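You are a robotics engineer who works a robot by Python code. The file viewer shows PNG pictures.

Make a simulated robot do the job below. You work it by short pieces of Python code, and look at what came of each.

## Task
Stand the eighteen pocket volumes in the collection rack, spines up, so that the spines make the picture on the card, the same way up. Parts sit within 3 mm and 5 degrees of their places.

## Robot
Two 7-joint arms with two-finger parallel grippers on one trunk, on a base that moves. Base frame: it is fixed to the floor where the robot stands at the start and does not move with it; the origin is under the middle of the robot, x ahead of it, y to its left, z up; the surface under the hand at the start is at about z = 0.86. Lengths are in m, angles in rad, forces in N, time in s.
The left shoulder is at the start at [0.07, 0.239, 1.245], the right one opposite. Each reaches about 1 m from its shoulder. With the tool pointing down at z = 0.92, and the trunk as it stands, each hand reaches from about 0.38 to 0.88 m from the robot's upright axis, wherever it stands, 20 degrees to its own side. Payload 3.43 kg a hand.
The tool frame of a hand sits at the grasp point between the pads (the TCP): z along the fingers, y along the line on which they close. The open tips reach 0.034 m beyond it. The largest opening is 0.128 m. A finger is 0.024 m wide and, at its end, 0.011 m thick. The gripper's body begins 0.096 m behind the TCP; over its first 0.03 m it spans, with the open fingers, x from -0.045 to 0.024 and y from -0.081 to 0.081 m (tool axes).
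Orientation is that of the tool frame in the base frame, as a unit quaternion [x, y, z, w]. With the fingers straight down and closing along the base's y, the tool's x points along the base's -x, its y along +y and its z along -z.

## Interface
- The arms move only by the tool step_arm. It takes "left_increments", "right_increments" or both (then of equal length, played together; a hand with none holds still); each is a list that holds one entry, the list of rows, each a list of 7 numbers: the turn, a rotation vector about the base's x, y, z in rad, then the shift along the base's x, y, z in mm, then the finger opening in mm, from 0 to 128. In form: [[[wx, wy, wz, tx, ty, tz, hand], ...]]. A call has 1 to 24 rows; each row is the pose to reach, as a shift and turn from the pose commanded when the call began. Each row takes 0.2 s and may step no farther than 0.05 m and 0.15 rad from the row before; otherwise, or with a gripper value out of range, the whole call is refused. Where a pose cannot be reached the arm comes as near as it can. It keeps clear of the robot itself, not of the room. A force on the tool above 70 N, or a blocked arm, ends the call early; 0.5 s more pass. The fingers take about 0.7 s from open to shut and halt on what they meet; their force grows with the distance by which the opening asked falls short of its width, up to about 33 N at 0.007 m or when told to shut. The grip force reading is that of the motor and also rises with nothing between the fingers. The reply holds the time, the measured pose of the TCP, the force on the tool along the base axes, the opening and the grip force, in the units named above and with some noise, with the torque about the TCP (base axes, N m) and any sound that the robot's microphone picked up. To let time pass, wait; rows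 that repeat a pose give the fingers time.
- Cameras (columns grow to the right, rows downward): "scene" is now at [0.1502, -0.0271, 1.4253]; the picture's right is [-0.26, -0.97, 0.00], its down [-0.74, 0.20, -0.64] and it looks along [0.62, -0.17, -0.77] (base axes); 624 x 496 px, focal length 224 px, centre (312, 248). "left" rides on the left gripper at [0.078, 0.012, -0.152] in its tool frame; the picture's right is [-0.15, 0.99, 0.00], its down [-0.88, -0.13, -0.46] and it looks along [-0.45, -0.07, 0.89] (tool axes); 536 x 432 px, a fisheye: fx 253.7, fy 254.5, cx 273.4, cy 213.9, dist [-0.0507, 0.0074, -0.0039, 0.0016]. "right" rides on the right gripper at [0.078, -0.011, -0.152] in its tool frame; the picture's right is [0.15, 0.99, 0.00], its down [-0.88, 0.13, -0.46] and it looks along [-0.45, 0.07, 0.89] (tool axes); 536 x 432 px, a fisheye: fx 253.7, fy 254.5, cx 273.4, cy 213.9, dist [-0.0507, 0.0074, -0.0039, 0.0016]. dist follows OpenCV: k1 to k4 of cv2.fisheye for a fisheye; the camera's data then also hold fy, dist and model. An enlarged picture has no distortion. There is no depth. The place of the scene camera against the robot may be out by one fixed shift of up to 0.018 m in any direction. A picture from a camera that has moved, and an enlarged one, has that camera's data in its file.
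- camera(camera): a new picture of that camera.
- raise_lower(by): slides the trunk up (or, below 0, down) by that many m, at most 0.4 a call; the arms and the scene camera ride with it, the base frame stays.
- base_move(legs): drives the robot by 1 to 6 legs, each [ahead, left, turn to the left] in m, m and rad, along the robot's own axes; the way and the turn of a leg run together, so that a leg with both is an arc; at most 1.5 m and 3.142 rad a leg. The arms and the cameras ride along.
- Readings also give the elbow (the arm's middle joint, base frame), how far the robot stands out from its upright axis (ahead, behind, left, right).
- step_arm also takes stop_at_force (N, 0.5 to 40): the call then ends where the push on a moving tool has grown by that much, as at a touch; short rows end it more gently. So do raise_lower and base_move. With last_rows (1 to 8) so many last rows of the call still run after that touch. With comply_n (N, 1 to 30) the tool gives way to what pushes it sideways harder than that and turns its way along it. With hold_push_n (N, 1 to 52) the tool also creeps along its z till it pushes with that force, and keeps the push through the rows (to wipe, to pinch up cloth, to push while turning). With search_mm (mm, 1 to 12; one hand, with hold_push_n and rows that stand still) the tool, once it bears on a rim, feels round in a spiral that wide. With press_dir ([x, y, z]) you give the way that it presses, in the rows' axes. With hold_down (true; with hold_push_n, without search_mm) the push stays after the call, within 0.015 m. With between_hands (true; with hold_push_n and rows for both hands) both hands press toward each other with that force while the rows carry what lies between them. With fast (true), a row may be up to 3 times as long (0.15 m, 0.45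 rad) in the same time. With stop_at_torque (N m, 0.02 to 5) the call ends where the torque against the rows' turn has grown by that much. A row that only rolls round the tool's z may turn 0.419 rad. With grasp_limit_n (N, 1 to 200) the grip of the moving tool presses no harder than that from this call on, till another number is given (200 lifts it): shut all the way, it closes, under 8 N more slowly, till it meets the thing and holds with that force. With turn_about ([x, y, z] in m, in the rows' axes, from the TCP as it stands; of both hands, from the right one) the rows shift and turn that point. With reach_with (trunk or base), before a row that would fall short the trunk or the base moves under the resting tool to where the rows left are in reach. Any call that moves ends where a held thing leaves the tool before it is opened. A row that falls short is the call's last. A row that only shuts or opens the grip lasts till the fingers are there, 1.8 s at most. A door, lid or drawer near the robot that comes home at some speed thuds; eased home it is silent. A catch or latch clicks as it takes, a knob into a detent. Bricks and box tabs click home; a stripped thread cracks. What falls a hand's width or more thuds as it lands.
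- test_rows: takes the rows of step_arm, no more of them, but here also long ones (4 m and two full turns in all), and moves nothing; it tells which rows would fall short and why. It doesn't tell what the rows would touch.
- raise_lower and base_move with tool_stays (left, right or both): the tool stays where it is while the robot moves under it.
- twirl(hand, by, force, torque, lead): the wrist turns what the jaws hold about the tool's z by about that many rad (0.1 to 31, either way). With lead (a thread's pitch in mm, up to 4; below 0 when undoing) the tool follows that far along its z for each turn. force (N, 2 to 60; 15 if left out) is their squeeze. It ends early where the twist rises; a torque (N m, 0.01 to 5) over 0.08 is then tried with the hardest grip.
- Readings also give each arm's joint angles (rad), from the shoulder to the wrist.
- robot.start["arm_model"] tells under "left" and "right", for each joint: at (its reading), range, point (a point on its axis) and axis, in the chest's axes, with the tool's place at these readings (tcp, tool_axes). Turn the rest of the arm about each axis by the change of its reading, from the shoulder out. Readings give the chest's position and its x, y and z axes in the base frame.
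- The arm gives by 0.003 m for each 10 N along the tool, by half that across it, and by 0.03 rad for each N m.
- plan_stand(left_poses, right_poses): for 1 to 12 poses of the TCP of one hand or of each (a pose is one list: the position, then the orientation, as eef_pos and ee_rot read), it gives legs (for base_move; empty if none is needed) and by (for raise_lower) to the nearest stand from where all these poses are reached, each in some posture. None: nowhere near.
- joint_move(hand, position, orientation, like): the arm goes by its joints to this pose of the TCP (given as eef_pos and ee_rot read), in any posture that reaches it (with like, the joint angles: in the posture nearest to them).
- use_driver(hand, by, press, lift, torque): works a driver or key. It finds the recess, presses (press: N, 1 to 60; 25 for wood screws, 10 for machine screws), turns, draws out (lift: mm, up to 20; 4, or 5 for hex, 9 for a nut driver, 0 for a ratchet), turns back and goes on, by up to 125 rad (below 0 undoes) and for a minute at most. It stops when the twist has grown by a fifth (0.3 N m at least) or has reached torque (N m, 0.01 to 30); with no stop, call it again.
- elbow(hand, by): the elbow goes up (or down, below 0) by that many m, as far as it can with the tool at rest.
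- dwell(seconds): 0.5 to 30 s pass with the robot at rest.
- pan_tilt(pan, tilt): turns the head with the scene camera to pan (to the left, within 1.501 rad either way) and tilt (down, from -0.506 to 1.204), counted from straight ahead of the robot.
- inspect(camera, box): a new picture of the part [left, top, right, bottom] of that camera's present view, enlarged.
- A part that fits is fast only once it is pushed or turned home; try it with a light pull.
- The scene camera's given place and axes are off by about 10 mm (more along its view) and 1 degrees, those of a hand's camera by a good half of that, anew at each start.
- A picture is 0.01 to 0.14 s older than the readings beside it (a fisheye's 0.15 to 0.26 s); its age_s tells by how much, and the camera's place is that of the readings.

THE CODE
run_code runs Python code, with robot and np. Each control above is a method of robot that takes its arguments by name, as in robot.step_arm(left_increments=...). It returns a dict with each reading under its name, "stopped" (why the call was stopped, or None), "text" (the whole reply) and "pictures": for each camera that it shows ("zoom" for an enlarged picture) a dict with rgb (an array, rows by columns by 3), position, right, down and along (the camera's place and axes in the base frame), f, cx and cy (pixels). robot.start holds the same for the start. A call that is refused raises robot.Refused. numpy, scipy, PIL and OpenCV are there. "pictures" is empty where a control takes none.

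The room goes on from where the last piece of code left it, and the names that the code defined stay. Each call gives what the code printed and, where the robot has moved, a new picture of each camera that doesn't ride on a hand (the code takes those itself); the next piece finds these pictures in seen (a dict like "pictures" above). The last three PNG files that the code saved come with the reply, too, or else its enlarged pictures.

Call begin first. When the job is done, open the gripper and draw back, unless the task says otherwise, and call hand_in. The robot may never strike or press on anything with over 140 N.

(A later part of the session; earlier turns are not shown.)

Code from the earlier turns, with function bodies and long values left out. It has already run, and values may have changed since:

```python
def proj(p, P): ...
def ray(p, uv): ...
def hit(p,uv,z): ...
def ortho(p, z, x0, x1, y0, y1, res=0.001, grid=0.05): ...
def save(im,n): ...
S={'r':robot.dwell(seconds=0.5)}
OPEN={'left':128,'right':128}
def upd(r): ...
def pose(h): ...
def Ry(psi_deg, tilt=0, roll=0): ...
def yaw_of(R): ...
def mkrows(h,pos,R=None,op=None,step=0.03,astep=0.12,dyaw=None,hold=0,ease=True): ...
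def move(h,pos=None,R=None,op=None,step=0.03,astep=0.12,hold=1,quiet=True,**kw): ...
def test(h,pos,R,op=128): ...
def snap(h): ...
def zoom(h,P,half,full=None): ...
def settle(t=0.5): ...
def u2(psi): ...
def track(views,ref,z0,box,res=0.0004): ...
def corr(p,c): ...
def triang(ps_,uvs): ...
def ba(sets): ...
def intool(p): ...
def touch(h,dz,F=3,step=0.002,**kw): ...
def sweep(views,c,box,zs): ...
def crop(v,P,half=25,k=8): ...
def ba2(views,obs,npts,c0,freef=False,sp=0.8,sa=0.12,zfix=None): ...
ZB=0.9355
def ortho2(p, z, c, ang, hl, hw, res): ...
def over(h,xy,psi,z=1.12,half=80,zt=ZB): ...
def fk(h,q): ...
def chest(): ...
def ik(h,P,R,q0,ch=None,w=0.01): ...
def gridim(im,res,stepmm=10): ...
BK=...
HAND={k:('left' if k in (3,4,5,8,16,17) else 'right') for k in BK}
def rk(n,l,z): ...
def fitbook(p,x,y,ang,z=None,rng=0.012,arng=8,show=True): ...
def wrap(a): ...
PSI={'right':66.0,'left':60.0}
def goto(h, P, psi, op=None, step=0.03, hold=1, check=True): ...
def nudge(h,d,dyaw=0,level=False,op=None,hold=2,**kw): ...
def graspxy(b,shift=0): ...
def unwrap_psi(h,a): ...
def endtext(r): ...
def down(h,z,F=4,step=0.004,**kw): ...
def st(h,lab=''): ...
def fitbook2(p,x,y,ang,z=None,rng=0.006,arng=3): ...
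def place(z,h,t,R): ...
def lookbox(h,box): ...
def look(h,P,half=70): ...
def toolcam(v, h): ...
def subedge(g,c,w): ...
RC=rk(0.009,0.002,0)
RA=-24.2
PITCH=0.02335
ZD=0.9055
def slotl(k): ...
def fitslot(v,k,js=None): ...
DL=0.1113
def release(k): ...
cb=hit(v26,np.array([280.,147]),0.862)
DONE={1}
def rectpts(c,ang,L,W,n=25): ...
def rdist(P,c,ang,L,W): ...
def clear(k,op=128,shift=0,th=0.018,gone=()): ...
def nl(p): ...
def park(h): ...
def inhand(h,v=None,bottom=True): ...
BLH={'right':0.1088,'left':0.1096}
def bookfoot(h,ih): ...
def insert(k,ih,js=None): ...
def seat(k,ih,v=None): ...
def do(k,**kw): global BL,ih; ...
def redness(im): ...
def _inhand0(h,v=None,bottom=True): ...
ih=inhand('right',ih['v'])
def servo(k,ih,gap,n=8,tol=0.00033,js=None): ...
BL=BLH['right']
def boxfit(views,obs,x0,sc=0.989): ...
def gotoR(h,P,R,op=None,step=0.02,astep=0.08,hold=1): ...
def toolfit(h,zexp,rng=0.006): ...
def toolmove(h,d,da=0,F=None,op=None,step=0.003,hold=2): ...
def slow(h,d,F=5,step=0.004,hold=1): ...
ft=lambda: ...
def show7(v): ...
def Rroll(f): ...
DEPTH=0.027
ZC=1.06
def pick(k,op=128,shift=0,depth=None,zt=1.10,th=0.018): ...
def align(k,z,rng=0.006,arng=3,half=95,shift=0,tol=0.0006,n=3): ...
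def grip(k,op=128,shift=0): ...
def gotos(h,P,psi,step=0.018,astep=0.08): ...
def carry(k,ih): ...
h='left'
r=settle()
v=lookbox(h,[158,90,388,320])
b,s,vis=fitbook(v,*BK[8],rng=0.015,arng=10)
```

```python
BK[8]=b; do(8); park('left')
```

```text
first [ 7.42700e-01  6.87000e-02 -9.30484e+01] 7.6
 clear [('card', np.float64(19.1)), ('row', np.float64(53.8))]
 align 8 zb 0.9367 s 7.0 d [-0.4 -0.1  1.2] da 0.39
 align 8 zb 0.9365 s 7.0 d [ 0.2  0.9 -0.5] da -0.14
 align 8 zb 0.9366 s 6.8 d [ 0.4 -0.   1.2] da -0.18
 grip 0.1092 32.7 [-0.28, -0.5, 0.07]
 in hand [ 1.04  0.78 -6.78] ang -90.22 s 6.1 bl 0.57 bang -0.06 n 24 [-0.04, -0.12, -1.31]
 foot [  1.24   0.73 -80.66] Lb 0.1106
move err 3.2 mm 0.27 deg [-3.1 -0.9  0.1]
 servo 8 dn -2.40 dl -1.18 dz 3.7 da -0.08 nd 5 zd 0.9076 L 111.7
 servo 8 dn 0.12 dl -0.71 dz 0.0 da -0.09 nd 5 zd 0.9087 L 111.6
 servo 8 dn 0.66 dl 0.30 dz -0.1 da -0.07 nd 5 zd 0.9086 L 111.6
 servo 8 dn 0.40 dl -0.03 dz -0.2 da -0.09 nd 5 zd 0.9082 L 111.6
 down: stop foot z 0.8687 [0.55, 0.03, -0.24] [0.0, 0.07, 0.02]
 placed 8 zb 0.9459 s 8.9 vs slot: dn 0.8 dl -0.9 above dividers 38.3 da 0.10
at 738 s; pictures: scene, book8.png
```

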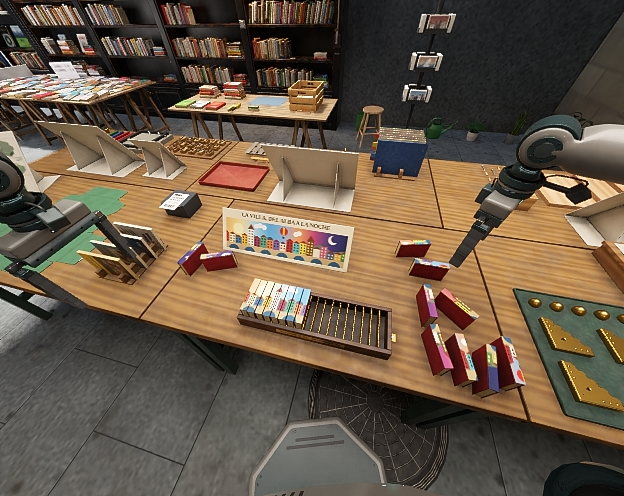

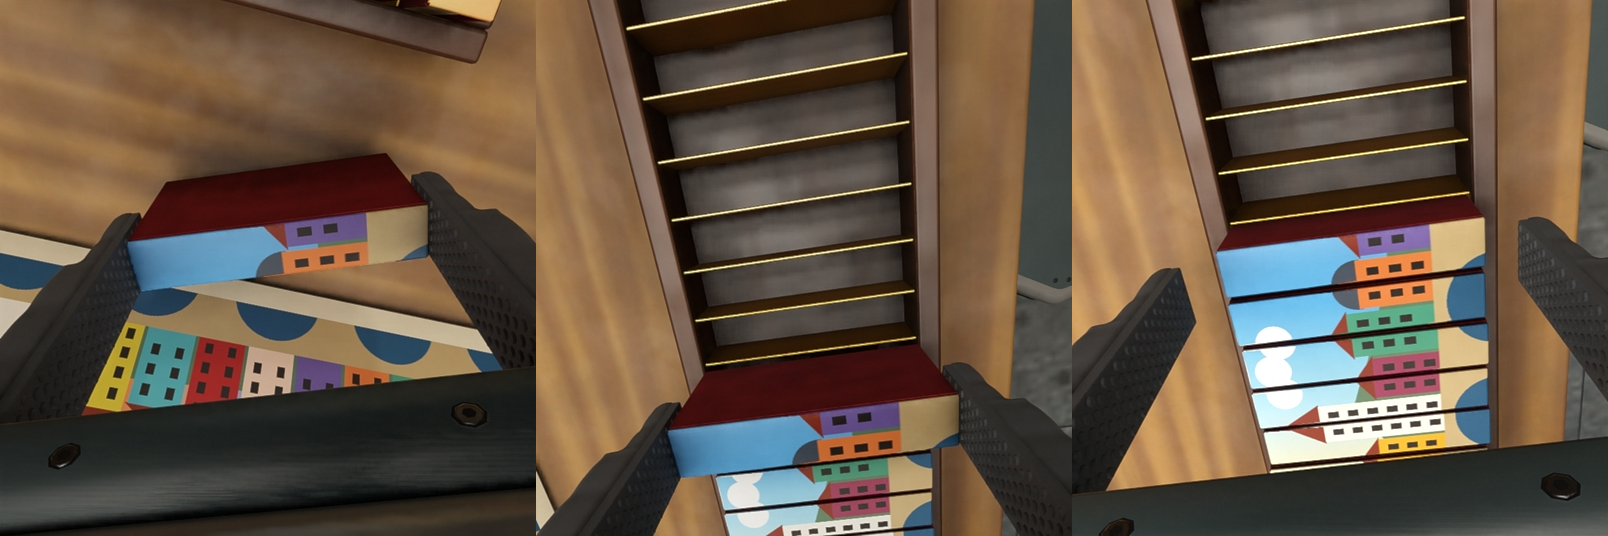

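```python
VIA={}
def grip(k,op=128,shift=0):
    h=HAND[k]
    if shift: nudge(h,-shift*u2(BK[k][2]),op=op-2*abs(shift)*1000,hold=1)
    if OPEN[h]>118: nudge(h,[0,0,0],op=114,hold=1)
    nudge(h,[0,0,0],op=90,hold=4,grasp_limit_n=200); r=settle()
    print(' grip',r[h+'_opening'],r[h+'_grip_force'],r[h+'_mean force'])
    if not 0.106<r[h+'_opening']<0.112: raise RuntimeError('odd width')
    r=slow(h,[0,0,0.010],F=None,step=0.003)
    for n_,l_,psi_ in VIA.get(k,[]): gotos(h,rk(n_,l_,ZB-DEPTH+0.034+0.011),PSI[h]+psi_,step=0.012)
    r=settle(1.0); ih=inhand(h)
    print(' in hand',np.round(ih['top']*1000,2),'ang %.2f s %.1f bl %.2f bang %.2f n %d'%(ih['ang'],ih['s'],ih['bl']*1000,ih['bang'],ih['nb']),r[h+'_mean force'])
    r=slow(h,[0,0,ZC-pose(h)[0][2]],F=None,step=0.008)
    if r['stopped']: raise RuntimeError(r['stopped'])
    return ih
for kk in range(9,19): print(kk,np.round(nl([*BK[kk][:2],0]),3),round(wrap(BK[kk][2]-RA),1))
do(9)
```

```text
9 [ 0.254 -0.345] -90.6
10 [-0.016 -0.504] 179.2
11 [-0.034 -0.395] 6.0
12 [ 0.345 -0.296] 103.8
13 [ 0.115 -0.406] 46.7
14 [-0.021 -0.339] -167.9
15 [ 0.108 -0.326] -175.1
16 [0.123 0.388] -65.8
17 [0.112 0.487] 172.0
18 [-0.046 -0.451] 169.0
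 first [   0.6356   -0.4396 -114.5847] 8.3
 clear [(13, np.float64(88.2)), (12, np.float64(57.1))]
 align 9 zb 0.9330 s 7.3 d [ 0.4 -1.3 -1.2] da 0.38
 align 9 zb 0.9347 s 7.9 d [-0.6  0.1 -0.3] da -0.10
 align 9 zb 0.9347 s 7.6 d [-0.9 -0.1 -0.8] da -0.13
 align 9 zb 0.9339 s 7.2 d [0.3 0.4 0.1] da -0.16
 grip 0.1092 33.1 [0.05, -0.43, -0.02]
 in hand [ 0.69 -0.05 -7.14] ang -90.34 s 7.0 bl 0.56 bang 0.07 n 24 [0.13, 0.08, -1.04]
 foot [  1.42   0.56 -82.94] Lb 0.1097
 servo 9 dn -0.63 dl 0.34 dz -0.5 da -0.13 nd 5 zd 0.9061 L 111.4
 servo 9 dn -0.10 dl 0.04 dz -0.7 da -0.13 nd 5 zd 0.9059 L 111.4
 down: stop foot z 0.8672 [0.05, 0.05, -0.63] [-0.02, -0.05, 0.01]
 placed 9 zb 0.9441 s 9.6 vs slot: dn -0.6 dl -1.0 above dividers 39.0 da 0.25
at 782 s; pictures: scene, book9.png
```

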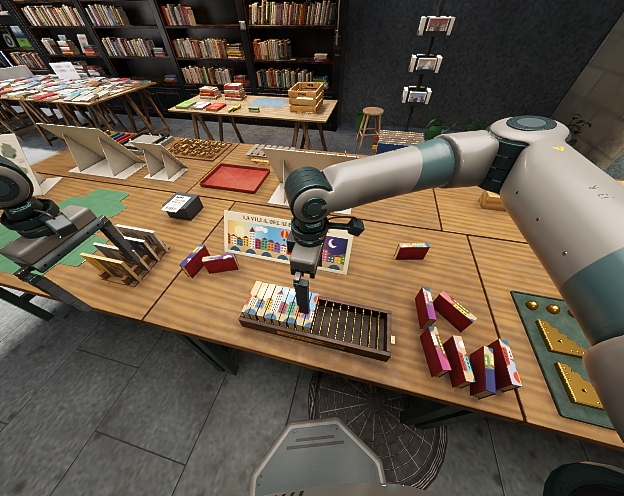

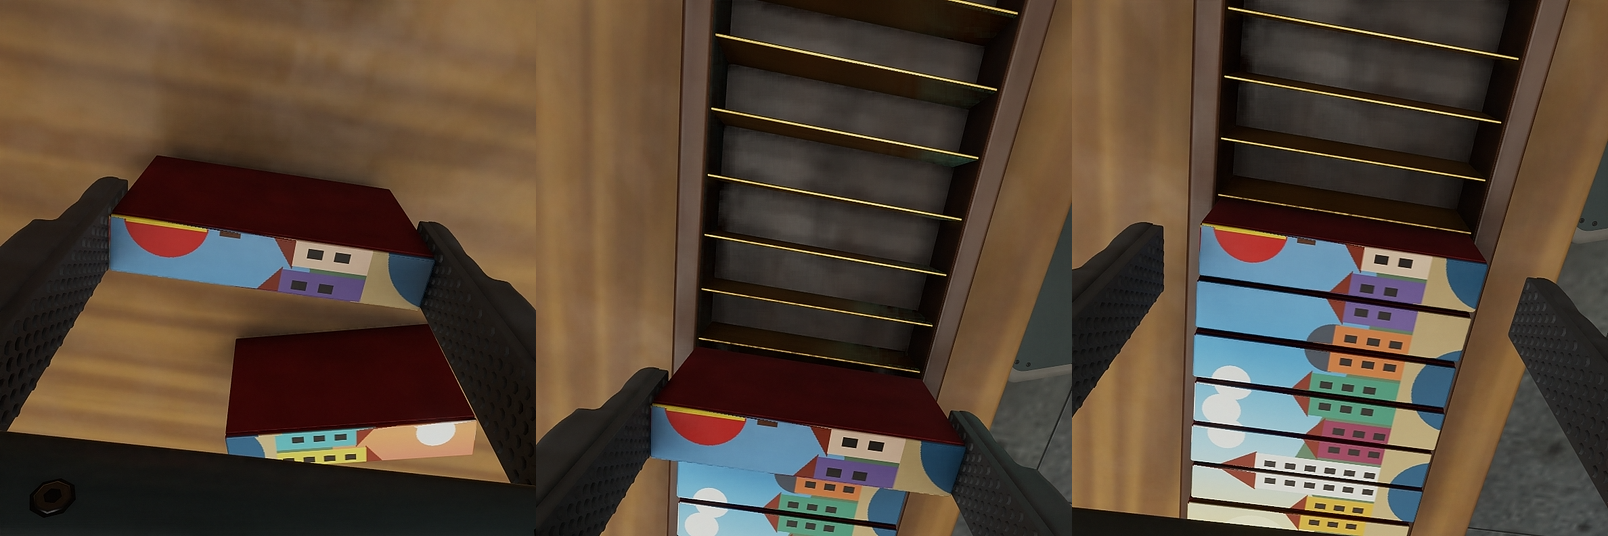

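```python
r=upd(robot.base_move(legs=[[-0.07,0,0]])); print(r['stopped']); r=settle(); print(r['robot x, y, heading'],r['chest position'])
PSI['right']=yaw_of(pose('right')[1]); PSI['left']=yaw_of(pose('left')[1]); print(PSI)
VIA[10]=[(0.03,-0.512,0),(0.21,-0.512,0)]
def carry(k,ih):
    h=HAND[k]; p,_=pose(h); n,l=nl(p)
    if n>0.13 and l>-0.25: gotos(h,rk(0.10,l,ZC),PSI[h])
    elif n>0.13: gotos(h,rk(0.10,-0.22,ZC),PSI[h]+0.7*(RA+90-PSI[h]))
    l=slotl(k)-ih['foot'][0]
    gotos(h,rk(0,l,ZC),RA+90-wrap(ih['ang']+90))
    gotos(h,rk(0,l,ZD+0.050-ih['foot'][2]),PSI[h],step=0.008)
gotos('right',rk(0.08,-0.35,1.10),-20,step=0.03,astep=0.12)
do(10)
```

```text
None
[0.0124, 0.0576, -0.099] [0.0181, 0.0587, 1.3706]
{'right': np.float64(66.33115260925355), 'left': np.float64(66.07661572358927)}
 first [  0.324   -0.4734 154.9966] 8.1
 clear [(18, np.float64(32.6)), (13, np.float64(41.3))]
 align 10 zb 0.9357 s 9.5 d [0.1 0.4 1.1] da 0.10
 align 10 zb 0.9339 s 7.3 d [-0.  -0.  -0.6] da 0.09
 grip 0.1093 33.3 [-0.24, -0.21, 2.27]
 in hand [ 0.73  0.03 -8.38] ang -89.74 s 7.2 bl 0.14 bang -0.07 n 24 [0.31, 0.08, -1.18]
 foot [  1.02  -0.13 -84.08] Lb 0.1098
 servo 10 dn -0.58 dl 1.44 dz 0.2 da -0.14 nd 5 zd 0.9064 L 111.4
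 servo 10 dn -0.24 dl 0.23 dz 0.2 da -0.17 nd 5 zd 0.9057 L 111.4
 down: stop foot z 0.8675 [0.24, -0.35, -0.28] [0.01, 0.02, -0.02]
 placed 10 zb 0.9460 s 9.4 vs slot: dn -0.0 dl -1.5 above dividers 39.8 da 0.05
at 841 s; pictures: scene, book10.png
```

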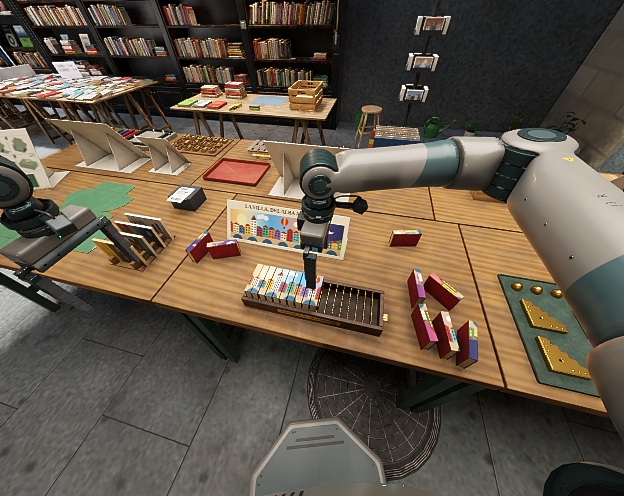

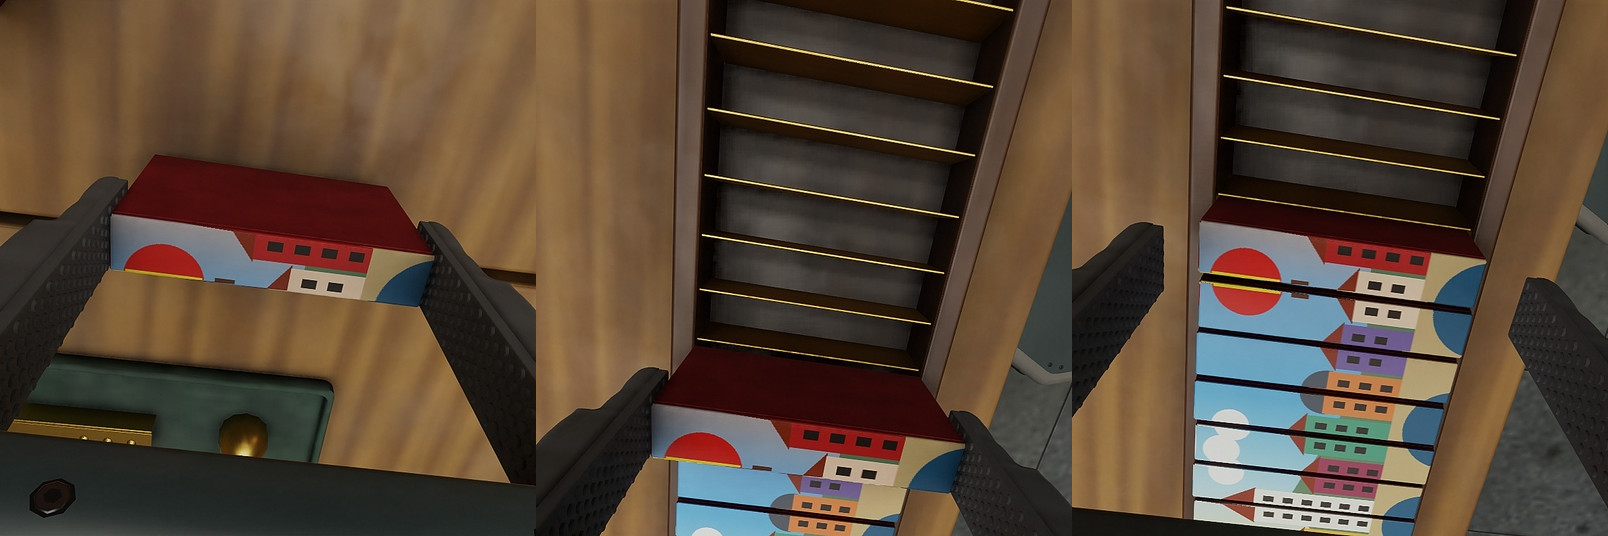

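```python
VIA[11]=[(0.0,-0.392,0)]
do(11)
```

```text
first [  0.3509  -0.3689 -18.1608] 8.6
 clear [(15, np.float64(35.8)), (18, np.float64(15.3))]
 align 11 zb 0.9345 s 8.3 d [ 0.7 -0.4 -1.9] da -0.18
 align 11 zb 0.9335 s 8.0 d [ 0.8  0.4 -0.2] da -0.24
 align 11 zb 0.9344 s 8.3 d [ 0.2 -0.1 -2.4] da -0.16
 align 11 zb 0.9341 s 8.3 d [-0.4  0.5  0.6] da -0.11
 align 11 zb 0.9345 s 8.5 d [-0.4  0.2 -0.1] da -0.14
 grip 0.1095 33.3 [-0.07, 0.02, 0.04]
 in hand [ 0.61  0.09 -7.26] ang -90.40 s 7.9 bl 0.46 bang 0.22 n 24 [-0.03, -0.11, -1.24]
Traceback (most recent call last):
  File "code66", line 2, in <module>
    do(11)
    ~~^^^^
  File "code40", line 34, in do
    ih=pick(k,**kw); print(' foot',np.round(ih['foot']*1000,2),'Lb %.4f'%ih['Lb'])
  File "code60", line 22, in pick
    return grip(k,op,shift)
  File "code64", line 15, in grip
    if r['stopped']: raise RuntimeError(r['stopped'])
                     ^^^^^^^^^^^^^^^^^^^^^^^^^^^^^^^^
RuntimeError: stopped in row 15 (right hand): the held thing left the tool; the commanded pose is now the measured one
at 866 s; pictures: scene, 1167_zoom.png, 1170_zoom.png, 1178_zoom.png
```

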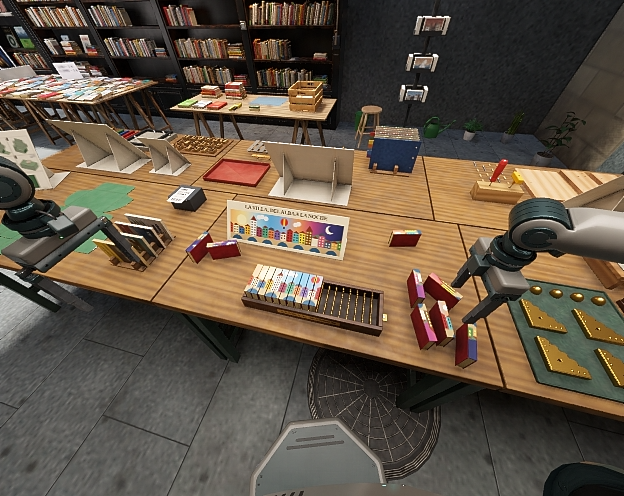

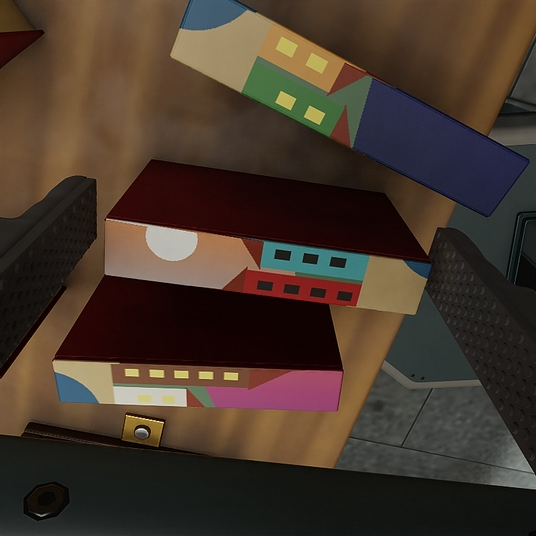

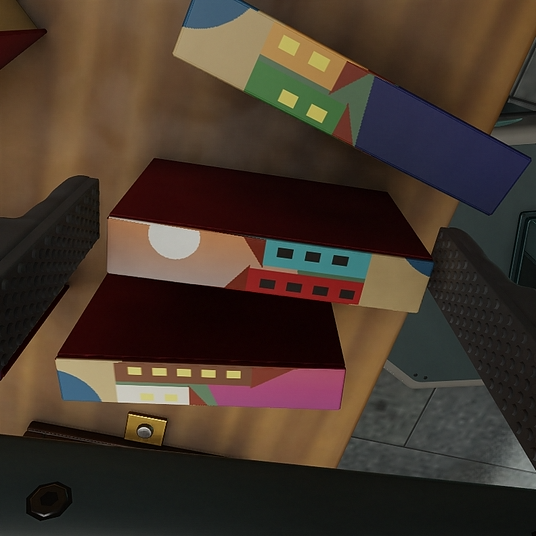

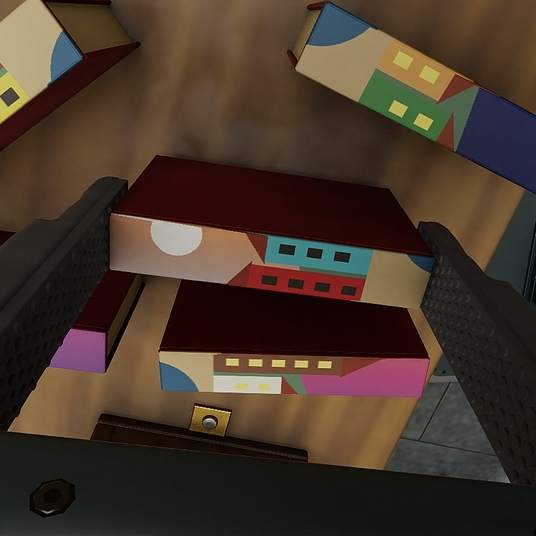

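```python
print(S['r']['right_eef_pos'],endtext(S['r']))
h='right'; r=settle(); v=lookbox(h,[158,70,388,300]); save(v['rgb'],'a.png')
ims=[]
for kk,g in ((11,(*rk(0,-0.392,0)[:2],BK[11][2])),(14,BK[14]),(18,BK[18])):
    b,s,vis=fitbook(v,*g,rng=0.012,arng=8); print(kk,np.round(g,4),np.round(b,4),s); ims.append(vis)
    if kk==11: b11=b
save(np.hstack(ims),'b.png')
```

```text
[0.3839, -0.381, 1.0537] ['stopped in row 15 (right hand): the held thing left the tool; the commanded pose is now the measured one']
11 [  0.3833  -0.3794 -18.1216] [  0.3839  -0.3813 -18.6156] 8.908987045288086
14 [  0.3858  -0.3224 167.9384] [  0.3854  -0.3239 167.9383] 7.418785095214844
18 [  0.3168  -0.4144 144.8367] [  0.3167  -0.4155 144.4682] 7.153008460998535
at 866 s; pictures: scene, a.png, b.png
```

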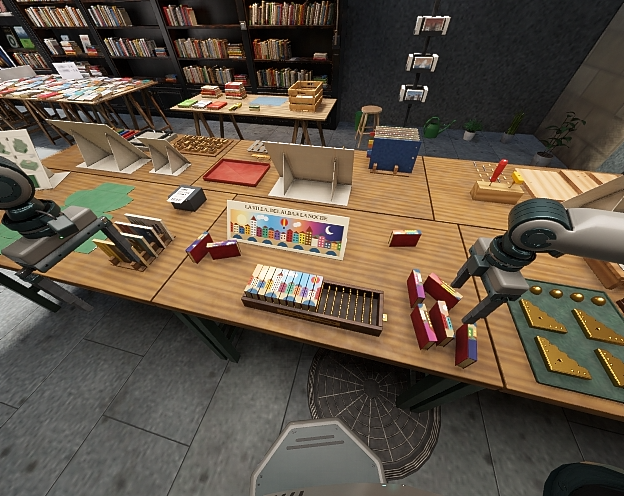

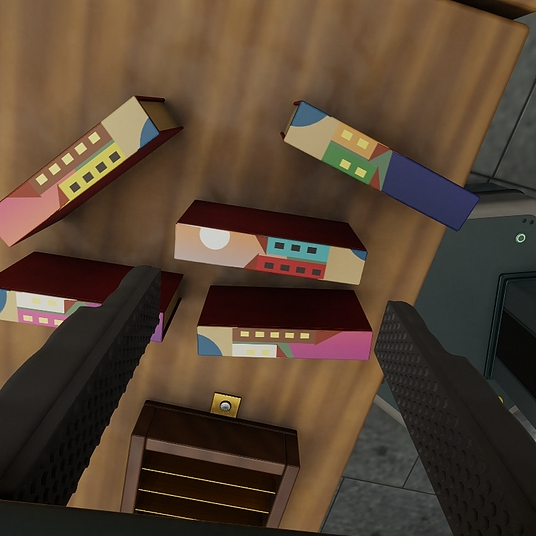

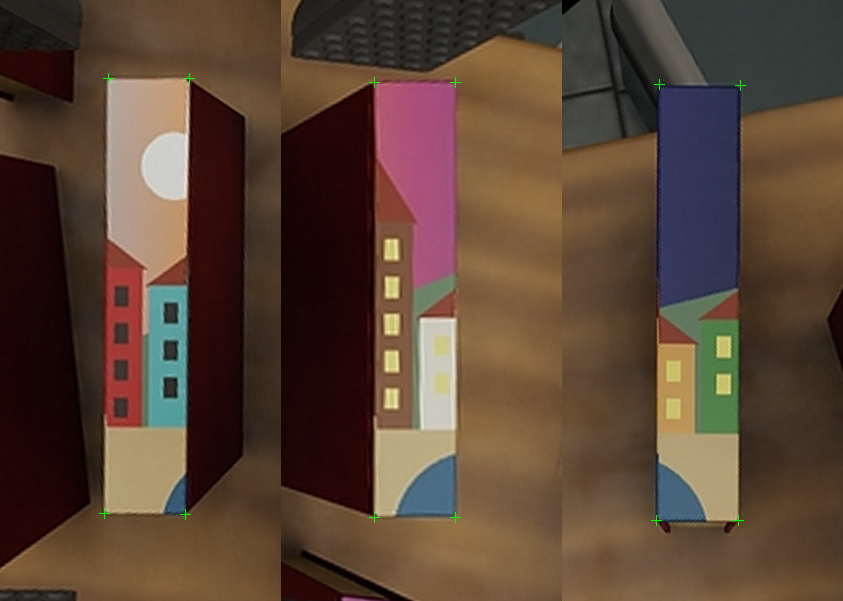

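```python
def grip(k,op=128,shift=0):
    h=HAND[k]
    if shift: nudge(h,-shift*u2(BK[k][2]),op=op-2*abs(shift)*1000,hold=1)
    if OPEN[h]>118: nudge(h,[0,0,0],op=114,hold=1)
    nudge(h,[0,0,0],op=90,hold=4,grasp_limit_n=200); r=settle()
    print(' grip',r[h+'_opening'],r[h+'_grip_force'],r[h+'_mean force'])
    if not 0.106<r[h+'_opening']<0.112: raise RuntimeError('odd width')
    r=slow(h,[0,0,0.010],F=None,step=0.003); zl=pose(h)[0][2]
    for n_,l_,psi_ in VIA.pop(k,[]): gotos(h,rk(n_,l_,zl),PSI[h]+psi_,step=0.012)
    r=settle(1.0); ih=inhand(h)
    print(' in hand',np.round(ih['top']*1000,2),'ang %.2f s %.1f bl %.2f bang %.2f n %d'%(ih['ang'],ih['s'],ih['bl']*1000,ih['bang'],ih['nb']),r[h+'_mean force'])
    lift(h)
    return ih
def lift(h):
    dz=(ZC+0.002-pose(h)[0][2])/4
    for i in range(4):
        r=slow(h,[0,0,dz],F=None,step=0.003)
        if r['stopped']: raise RuntimeError(r['stopped']+' z=%.3f'%pose(h)[0][2])
        r=settle(2.5)
        if r[h+'_opening']<0.105: raise RuntimeError('slipped in pause z=%.3f'%pose(h)[0][2])
BK[11]=b11; do(11)
```

```text
first [  0.3834  -0.3798 -18.4941] 8.6
 clear [(13, np.float64(19.6)), (18, np.float64(20.8))]
 align 11 zb 0.9348 s 8.9 d [0.5 0.4 0.4] da 0.26
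 align 11 zb 0.9336 s 8.8 d [ 0.6  1.1 -2.3] da 0.33
 align 11 zb 0.9349 s 9.4 d [-0.3 -0.4  1. ] da -0.16
 grip 0.1093 32.7 [0.92, -0.65, 2.03]
 in hand [ 0.2  -0.09 -7.03] ang -90.19 s 7.8 bl -0.21 bang 0.11 n 24 [-0.17, -0.09, -1.16]
 foot [ 8.000e-02  6.000e-02 -8.253e+01] Lb 0.1098
STOPPED stopped in row 10 (right hand): the held thing left the tool; the commanded pose is now the measured one
Traceback (most recent call last):
  File "code40", line 35, in do
    carry(k,ih); v=insert(k,ih); v2_=release(k); DONE.add(k)
    ~~~~~^^^^^^
  File "code65", line 10, in carry
    gotos(h,rk(0,l,ZC),RA+90-wrap(ih['ang']+90))
    ~~~~~^^^^^^^^^^^^^^^^^^^^^^^^^^^^^^^^^^^^^^^
  File "code60", line 48, in gotos
    t=(i+1)/n; gotoR(h,p0+(P-p0)*t,Ry(a0+(psi-a0)*t),step=step,astep=astep,hold=1 if i==n-1 else 0); PSI[h]=a0+(psi-a0)*t
               ~~~~~^^^^^^^^^^^^^^^^^^^^^^^^^^^^^^^^^^^^^^^^^^^^^^^^^^^^^^^^^^^^^^^^^^^^^^^^^^^^^^^
  File "code49", line 12, in gotoR
    if r['stopped']: raise RuntimeError(r['stopped'])
                     ^^^^^^^^^^^^^^^^^^^^^^^^^^^^^^^^
RuntimeError: stopped in row 10 (right hand): the held thing left the tool; the commanded pose is now the measured one
at 904 s; pictures: scene, 1195_zoom.png, 1198_zoom.png, 1206_zoom.png
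```

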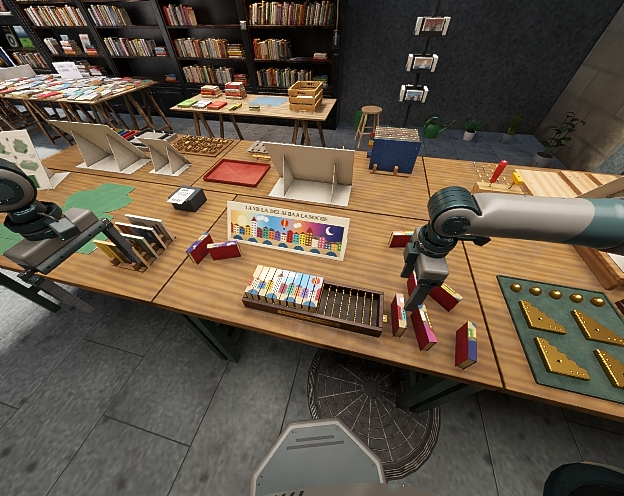

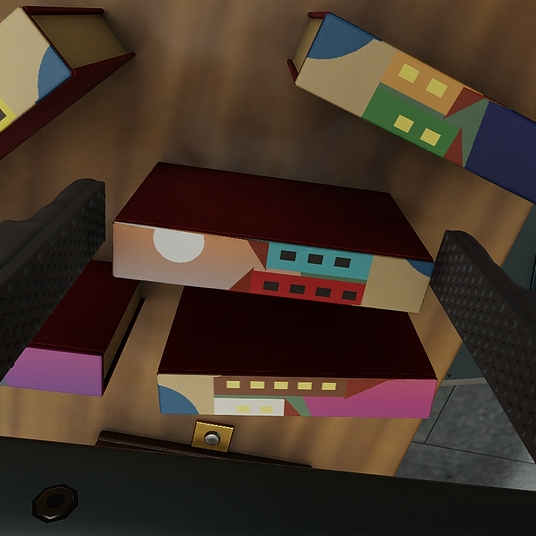

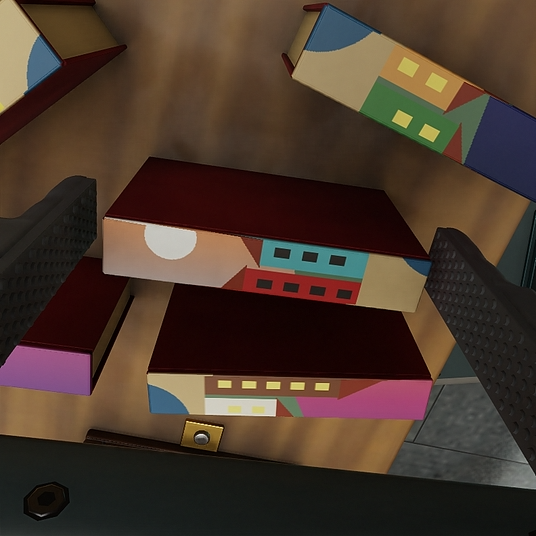

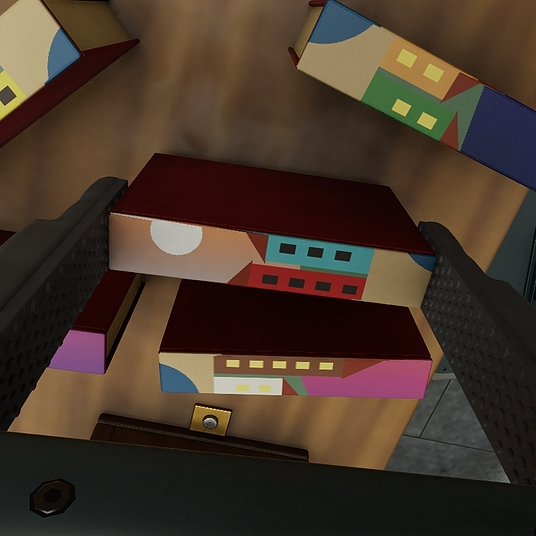

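```python
print(S['r']['right_eef_pos'],nl(pose(h)[0]),S['r']['right_opening'],endtext(S['r']))
r=settle(); PSI[h]=yaw_of(pose(h)[1]); nudge(h,[0,0,0],op=128,hold=3); settle()
v=lookbox(h,[158,90,388,320]); save(v['rgb'],'a.png')
z=robot.inspect(camera='scene',box=[360,260,490,370])['pictures']['zoom']; save(z['rgb'],'c.png')
b,s,vis=fitbook(v,*rk(0,-0.275,0)[:2],-21,rng=0.02,arng=10); print(np.round(b,4),nl([*b[:2],0]),s); save(vis,'b.png')
```

```text
[0.439, -0.2589, 1.0623] (np.float64(0.0013741177661238761), np.float64(-0.2592895106803996)) 0.0902 ['heard: thud', 'stopped in row 10 (right hand): the held thing left the tool; the commanded pose is now the measured one']
[  0.4333  -0.2672 -20.3892] (np.float64(-0.00038446967785430054), np.float64(-0.26920183102029205)) 8.7696533203125
at 906 s; pictures: scene, a.png, c.png, b.png
```

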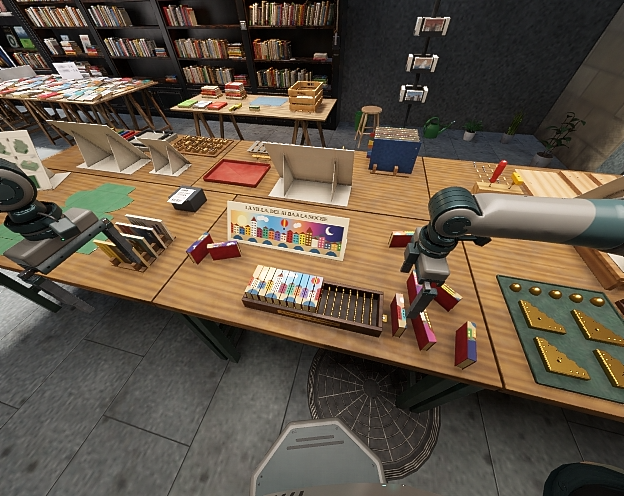

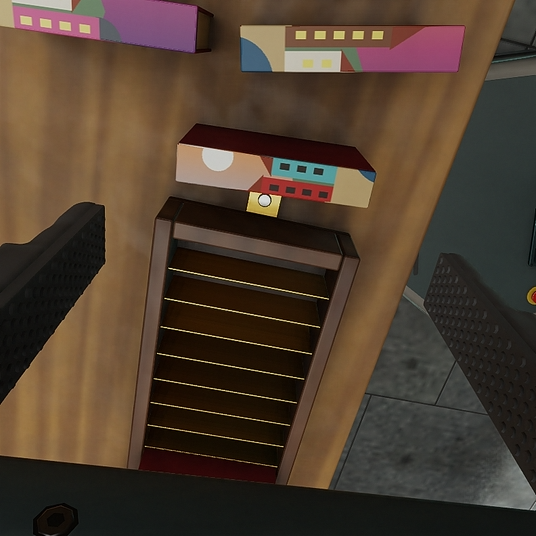

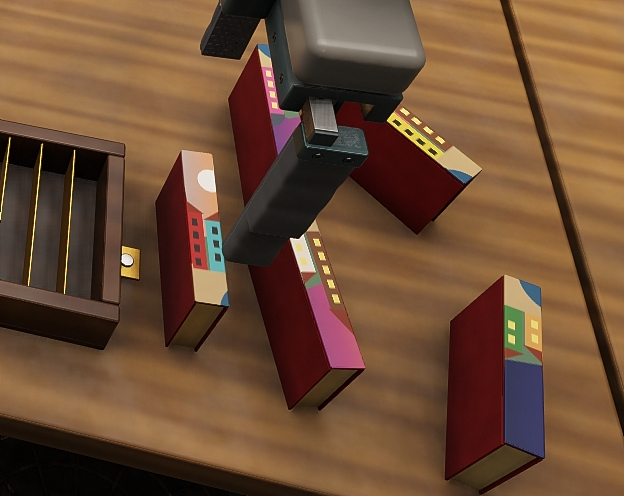

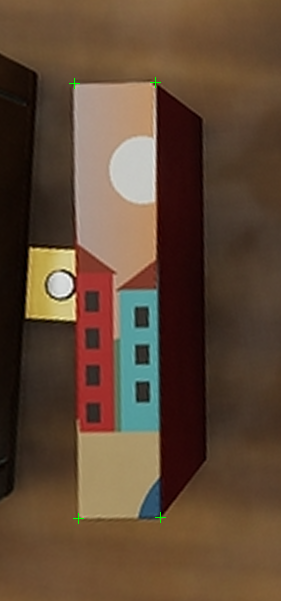

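```python
BK[11]=b; ZF=0.919
DLH={'right':0.11135,'left':0.11165}
def grip(k,op=128,shift=0):
    h=HAND[k]
    if shift: nudge(h,-shift*u2(BK[k][2]),op=op-2*abs(shift)*1000,hold=1)
    if OPEN[h]>118: nudge(h,[0,0,0],op=114,hold=1)
    nudge(h,[0,0,0],op=100,hold=3,grasp_limit_n=200); nudge(h,[0,0,0],op=0,hold=1); r=settle()
    print(' grip',r[h+'_opening'],r[h+'_grip_force'],r[h+'_mean force'])
    if not 0.106<r[h+'_opening']<0.112: raise RuntimeError('odd width')
    r=slow(h,[0,0,0.012],F=None,step=0.004); r=settle(); ih=inhand(h)
    print(' in hand',np.round(ih['top']*1000,2),'ang %.2f s %.1f bl %.2f bang %.2f n %d'%(ih['ang'],ih['s'],ih['bl']*1000,ih['bang'],ih['nb']),r[h+'_mean force'])
    return ih
ZL=0.875
def pathclear(k,start,way):
    # way: (n,l,psi,foot z); least gap of the held book and fingers to the rest
    best={}; a=np.array(start,float)
    for w in way:
        w=np.array(w,float)
        for t in np.linspace(0,1,25):
            n,l,psi,z=a+(w-a)*t; P=rectpts(rk(n,l,0),psi-90,0.148,0.024); Pb=rectpts(rk(n,l,0),psi-90,0.11,0.021)
            ds={j:rdist(P if z<0.895 else Pb,BK[j],BK[j][2],0.11,0.0205) for j in BK if j!=k and j not in DONE}
            ds['card']=rdist(P,cb+0.045*u2(RA)+0.235*u2(RA+90),RA,0.09,0.47)
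            m=max(DONE); ds['row']=rdist(Pb,rk(0,(slotl(1)+slotl(m))/2,0),RA,0.111,(m-1)*PITCH+0.0205)
            if z<0.912: ds['rack']=rdist(P if z<0.865 else Pb,RC,RA,0.138,0.446)
            for j,d in ds.items(): best[j]=min(best.get(j,9),d)
        a=w
    return sorted([(round(float(d)*1000,1),str(j)) for j,d in best.items()])[:4]
def lowcarry(k,ih,way):
    h=HAND[k]; fz=-ih['foot'][2]+(0.002 if h=='left' else 0); pe=RA+90-wrap(ih['ang']+90); le=slotl(k)-ih['foot'][0]-0.004
    way=list(way)+[(0,le,pe,ZF)]; p=pose(h)[0]
    cl=pathclear(k,(*nl(p),PSI[h],p[2]-fz),way); print(' path',cl)
    if any(d<(3 if j=='row' else 8) for d,j in cl): raise RuntimeError('path tight')
    for n,l,psi,z in way[:-1]: gotos(h,rk(n,l,z+fz),psi,step=0.015,astep=0.1)
    gotos(h,rk(0,le-0.012,ZF+fz),pe,step=0.015,astep=0.1)
    r=slow(h,rk(0,le,ZF+fz)-pose(h)[0],F=4,step=0.004)
    if endtext(r): raise RuntimeError(str(endtext(r)))
def servo(k,ih,gap,n=9,tol=0.00033,js=None,fit=None):
    h=HAND[k]
    for it in range(n):
        settle(); v=lookbox(h,[168,40,378,250]); fs=fitslot(v,k,js) if fit is None else fit(v); ft,a=bookfoot(h,ih)
        d=fs['c']+[0,0,gap]-ft; da=wrap(fs['ang']-a); dn,dl=d@u2(RA),d@u2(RA+90)
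        print(' servo',k,'dn %.2f dl %.2f dz %.1f da %.2f'%(dn*1000,dl*1000,d[2]*1000,da),'nd',len(fs['D']),'zd %.4f L %.1f'%(fs['c'][2],fs['L']*1000))
        tl=tol*(1+0.06*it)
        if abs(dn)<tl*1.4 and abs(dl)<tl and abs(da)<0.29 and abs(d[2])<0.002: return True,v,fs,d
        if np.hypot(dn,dl)>0.010 or abs(fs['c'][2]-ZD)>0.006: raise RuntimeError('odd slot fit')
        if abs(d[2])<0.0015: d[2]=0
        g=0.85 if np.hypot(dn,dl)>0.0015 else 0.7
        nudge(h,d*[g,g,1],da*0.8 if abs(da)>0.28 else 0)
    return False,v,fs,d
def finish(k,ih,fit=None):
    h=HAND[k]; settle()
    ih2=inhand(h,bottom=False); dv=(ih2['top']-ih['top'])*1000
    if np.abs(dv[:2]).max()>0.7 or abs(dv[2])>1.5: print(' in-hand changed',dv); raise RuntimeError('slipped')
    ok,v,fs,d=servo(k,ih,0.008,fit=fit)
    if not ok: raise RuntimeError('servo not settled')
    seat(k,ih); v2_=release(k); DONE.add(k); save(np.hstack([ih['v']['rgb'],v['rgb'],v2_['rgb']]),'book%d.png'%k)
def do(k,way,**kw):
    global BL,DL,ih
    BL=BLH[HAND[k]]; DL=DLH[HAND[k]]
    ih=pick(k,**kw); print(' foot',np.round(ih['foot']*1000,2),'Lb %.4f'%ih['Lb'])
    lowcarry(k,ih,way); finish(k,ih)
do(11,[(0,-0.269,66,ZF)],zt=1.06)
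```

```text
first [  0.4337  -0.2675 -20.3893] 8.8
 clear [(15, np.float64(41.3)), (14, np.float64(50.1))]
 align 11 zb 0.9353 s 8.5 d [ 0.6 -0.4 -2.8] da 0.13
 align 11 zb 0.9341 s 8.2 d [-0.2  0.2 -0.2] da 0.13
 align 11 zb 0.9345 s 8.7 d [-0.1  0.  -0.9] da 0.13
 grip 0.1091 31.1 [-0.1, -0.04, 0.06]
 in hand [ 1.26  0.08 -8.3 ] ang -89.95 s 9.1 bl -0.03 bang 0.15 n 24 [-0.18, 0.2, -1.17]
 foot [  1.45   0.16 -84.24] Lb 0.1096
 path [(8.0, 'row'), (33.8, 'rack'), (36.3, '14'), (39.1, '15')]
 servo 11 dn 0.88 dl 5.72 dz -5.8 da -0.05 nd 4 zd 0.9055 L 111.4
 servo 11 dn 0.25 dl 0.81 dz -0.2 da -0.05 nd 5 zd 0.9053 L 111.4
 servo 11 dn 0.46 dl -0.21 dz 0.1 da -0.04 nd 5 zd 0.9055 L 111.4
 down: stop foot z 0.8678 [0.2, -0.12, -0.58] [0.0, 0.02, 0.04]
 placed 11 zb 0.9437 s 9.6 vs slot: dn 0.0 dl -0.9 above dividers 37.7 da 0.04
at 941 s; pictures: scene, book11.png
```

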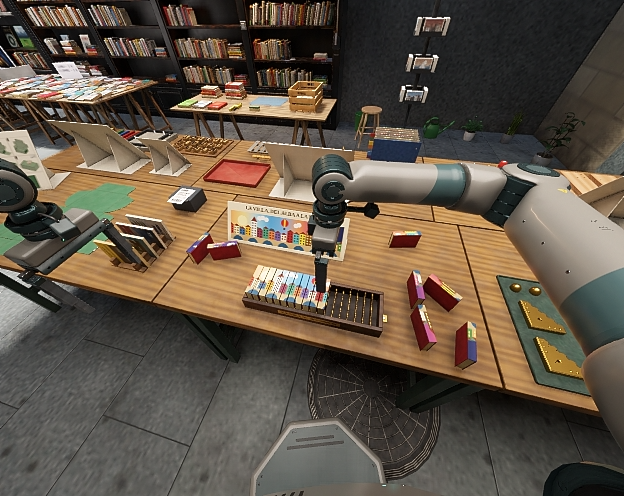

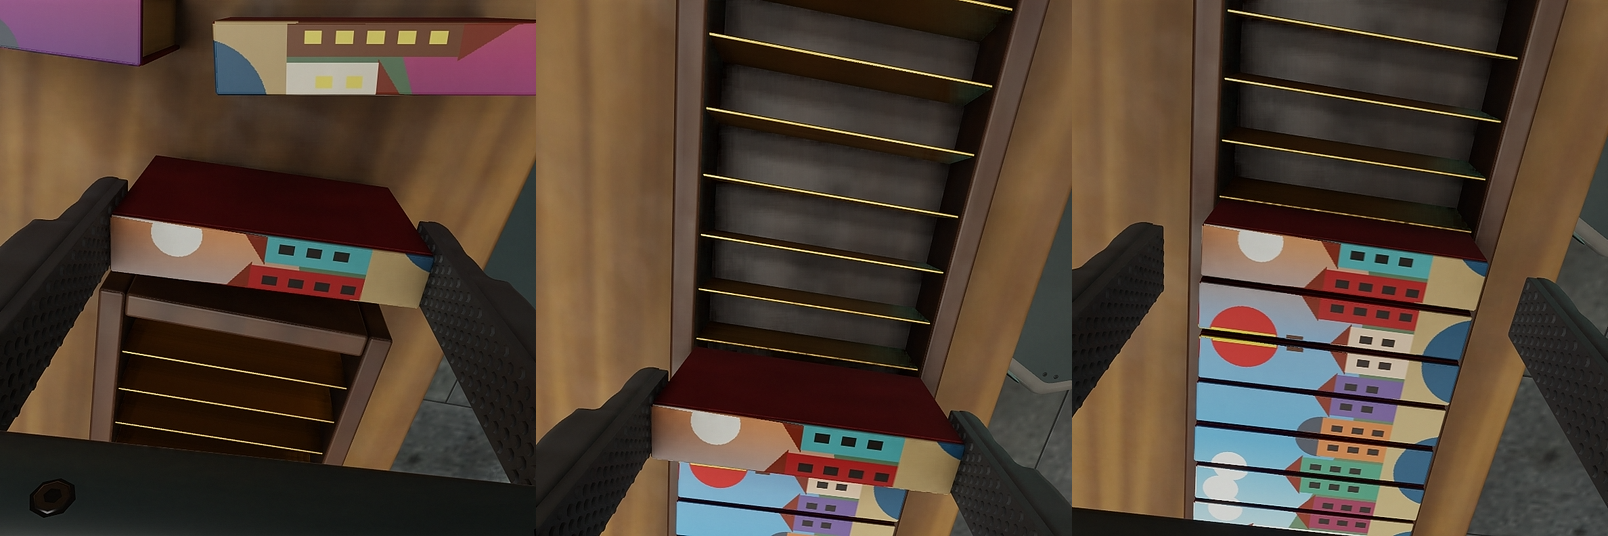

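```python
def drive(a):
    r=upd(robot.base_move(legs=[[a,0,0]])); print(r['stopped']); r=settle(); print(r['robot x, y, heading'],r['chest position'])
    for hh in PSI: PSI[hh]+=wrap(yaw_of(pose(hh)[1])-PSI[hh])
drive(0.06)
r=upd(robot.raise_lower(by=-0.06,tool_stays='both')); print(r['stopped'],r['chest position'])
do(12,[(0.27,-0.24,150,ZL),(0.20,-0.20,66,ZL),(0.16,-0.18,66,ZF),(0.0,-0.16,66,ZF)])
```

```text
None
[0.0719, 0.0535, -0.099] [0.0773, 0.0532, 1.3764]
None [0.0774, 0.0535, 1.3146]
 first [ 0.7369 -0.4341 79.6229] 7.9
 clear [('card', np.float64(156.0)), (15, np.float64(187.6))]
 align 12 zb 0.9340 s 7.4 d [ 1.  -0.  -1.9] da -0.15
 align 12 zb 0.9349 s 7.6 d [ 0.8 -0.5 -0.1] da -0.15
 align 12 zb 0.9346 s 7.2 d [ 0.  -0.1 -0.4] da -0.15
 grip 0.1091 30.4 [0.19, 0.64, 0.02]
 in hand [ 0.07 -0.22 -7.4 ] ang -90.09 s 6.8 bl 0.68 bang -0.10 n 24 [-0.06, -0.48, -1.5]
 foot [  0.99   0.25 -83.42] Lb 0.1096
 path [(7.5, 'row'), (41.7, '15'), (42.6, 'rack'), (88.8, 'card')]
 servo 12 dn 1.54 dl 3.79 dz -4.3 da -0.15 nd 5 zd 0.9053 L 111.3
 servo 12 dn -0.10 dl 1.18 dz 0.3 da -0.14 nd 5 zd 0.9045 L 111.4
 servo 12 dn 0.00 dl 0.46 dz -0.2 da -0.14 nd 5 zd 0.9063 L 111.4
 servo 12 dn 0.07 dl 0.50 dz -0.1 da -0.14 nd 5 zd 0.9064 L 111.4
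 servo 12 dn 0.26 dl -0.50 dz 0.1 da -0.13 nd 5 zd 0.9057 L 111.3
 servo 12 dn 0.26 dl -0.51 dz 0.0 da -0.14 nd 5 zd 0.9057 L 111.3
 servo 12 dn 0.07 dl 0.43 dz 0.2 da -0.14 nd 5 zd 0.9057 L 111.4
 down: stop foot z 0.8673 [-0.49, 0.27, -0.93] [-0.03, 0.0, 0.02]
 placed 12 zb 0.9445 s 9.4 vs slot: dn 0.0 dl -1.2 above dividers 39.3 da 0.18
at 997 s; pictures: scene, book12.png
```

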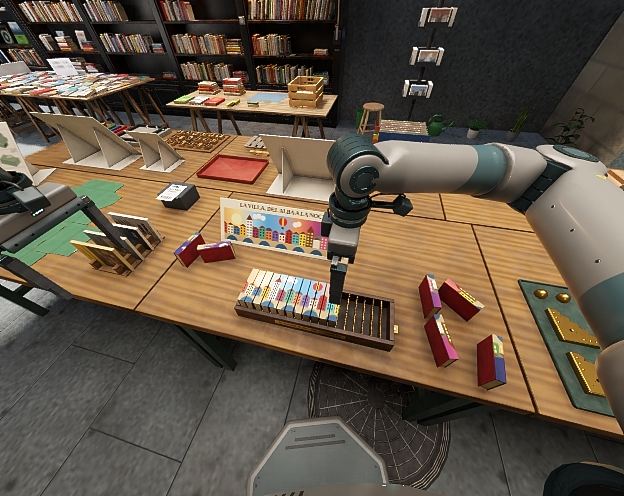

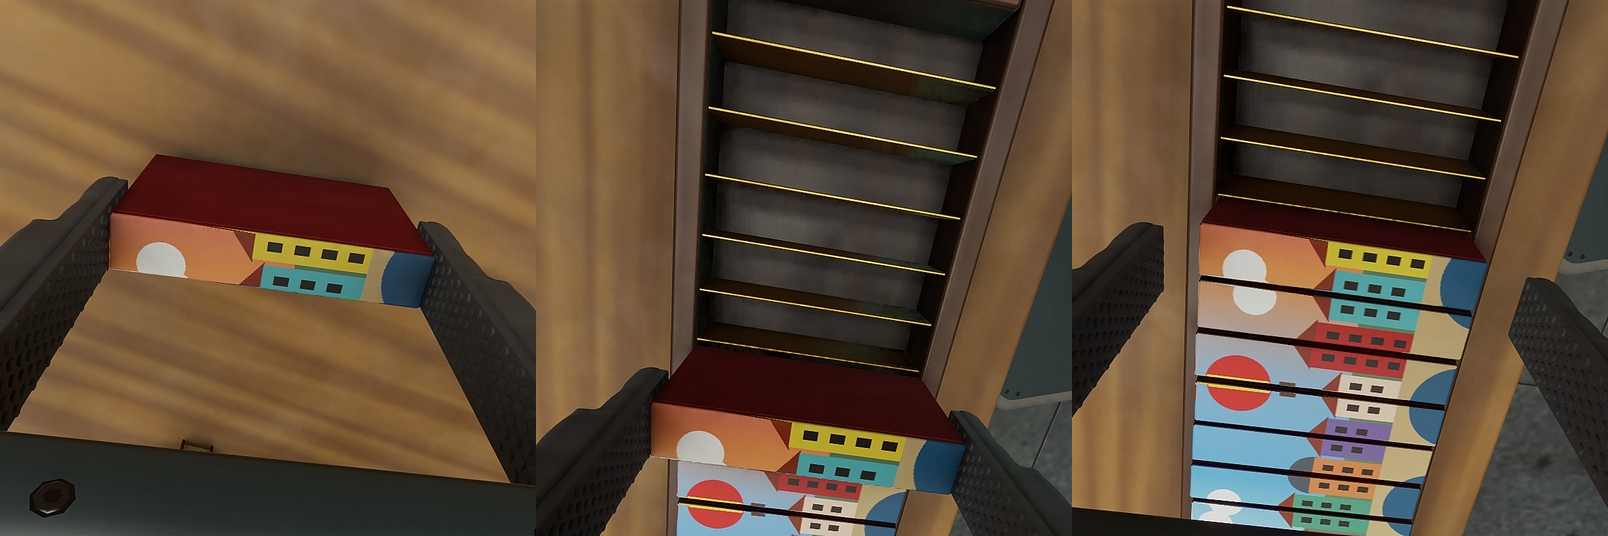

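```python
drive(-0.06)
do(13,[(0.14,-0.44,112.5,ZL),(0.26,-0.42,112.5,ZL),(0.27,-0.26,100,ZL),(0.20,-0.20,66,ZL),(0.16,-0.18,66,ZF),(0.0,-0.17,66,ZF)],op=122)
```

```text
None
[0.0102, 0.0595, -0.1] [0.0178, 0.0589, 1.3195]
 first [ 0.4831 -0.4396 22.4892] 8.1
 clear [(15, np.float64(8.9)), (18, np.float64(43.9))]
 align 13 zb 0.9352 s 8.2 d [ 0.3 -1.6 -0.5] da 0.27
 align 13 zb 0.9355 s 8.2 d [-0.6  0.2  0.1] da 0.20
 align 13 zb 0.9350 s 8.5 d [ 0.  -0.1 -0.1] da 0.20
 grip 0.1092 30.6 [-0.45, 0.09, 0.44]
 in hand [ 0.79  0.13 -7.68] ang -89.76 s 7.2 bl 0.08 bang -0.17 n 24 [-0.63, 0.02, -1.05]
 foot [  1.06   0.17 -83.53] Lb 0.1097
 path [(7.4, 'row'), (12.3, '15'), (42.6, 'rack'), (49.0, '18')]
 servo 13 dn -0.28 dl 3.94 dz -5.7 da -0.18 nd 5 zd 0.9062 L 111.3
 servo 13 dn 0.20 dl 0.31 dz -0.2 da -0.20 nd 5 zd 0.9052 L 111.4
 down: stop foot z 0.8676 [-0.5, -0.04, -0.26] [-0.01, -0.01, -0.01]
 placed 13 zb 0.9427 s 8.9 vs slot: dn -0.6 dl -0.5 above dividers 37.3 da 0.11
at 1046 s; pictures: scene, book13.png
```

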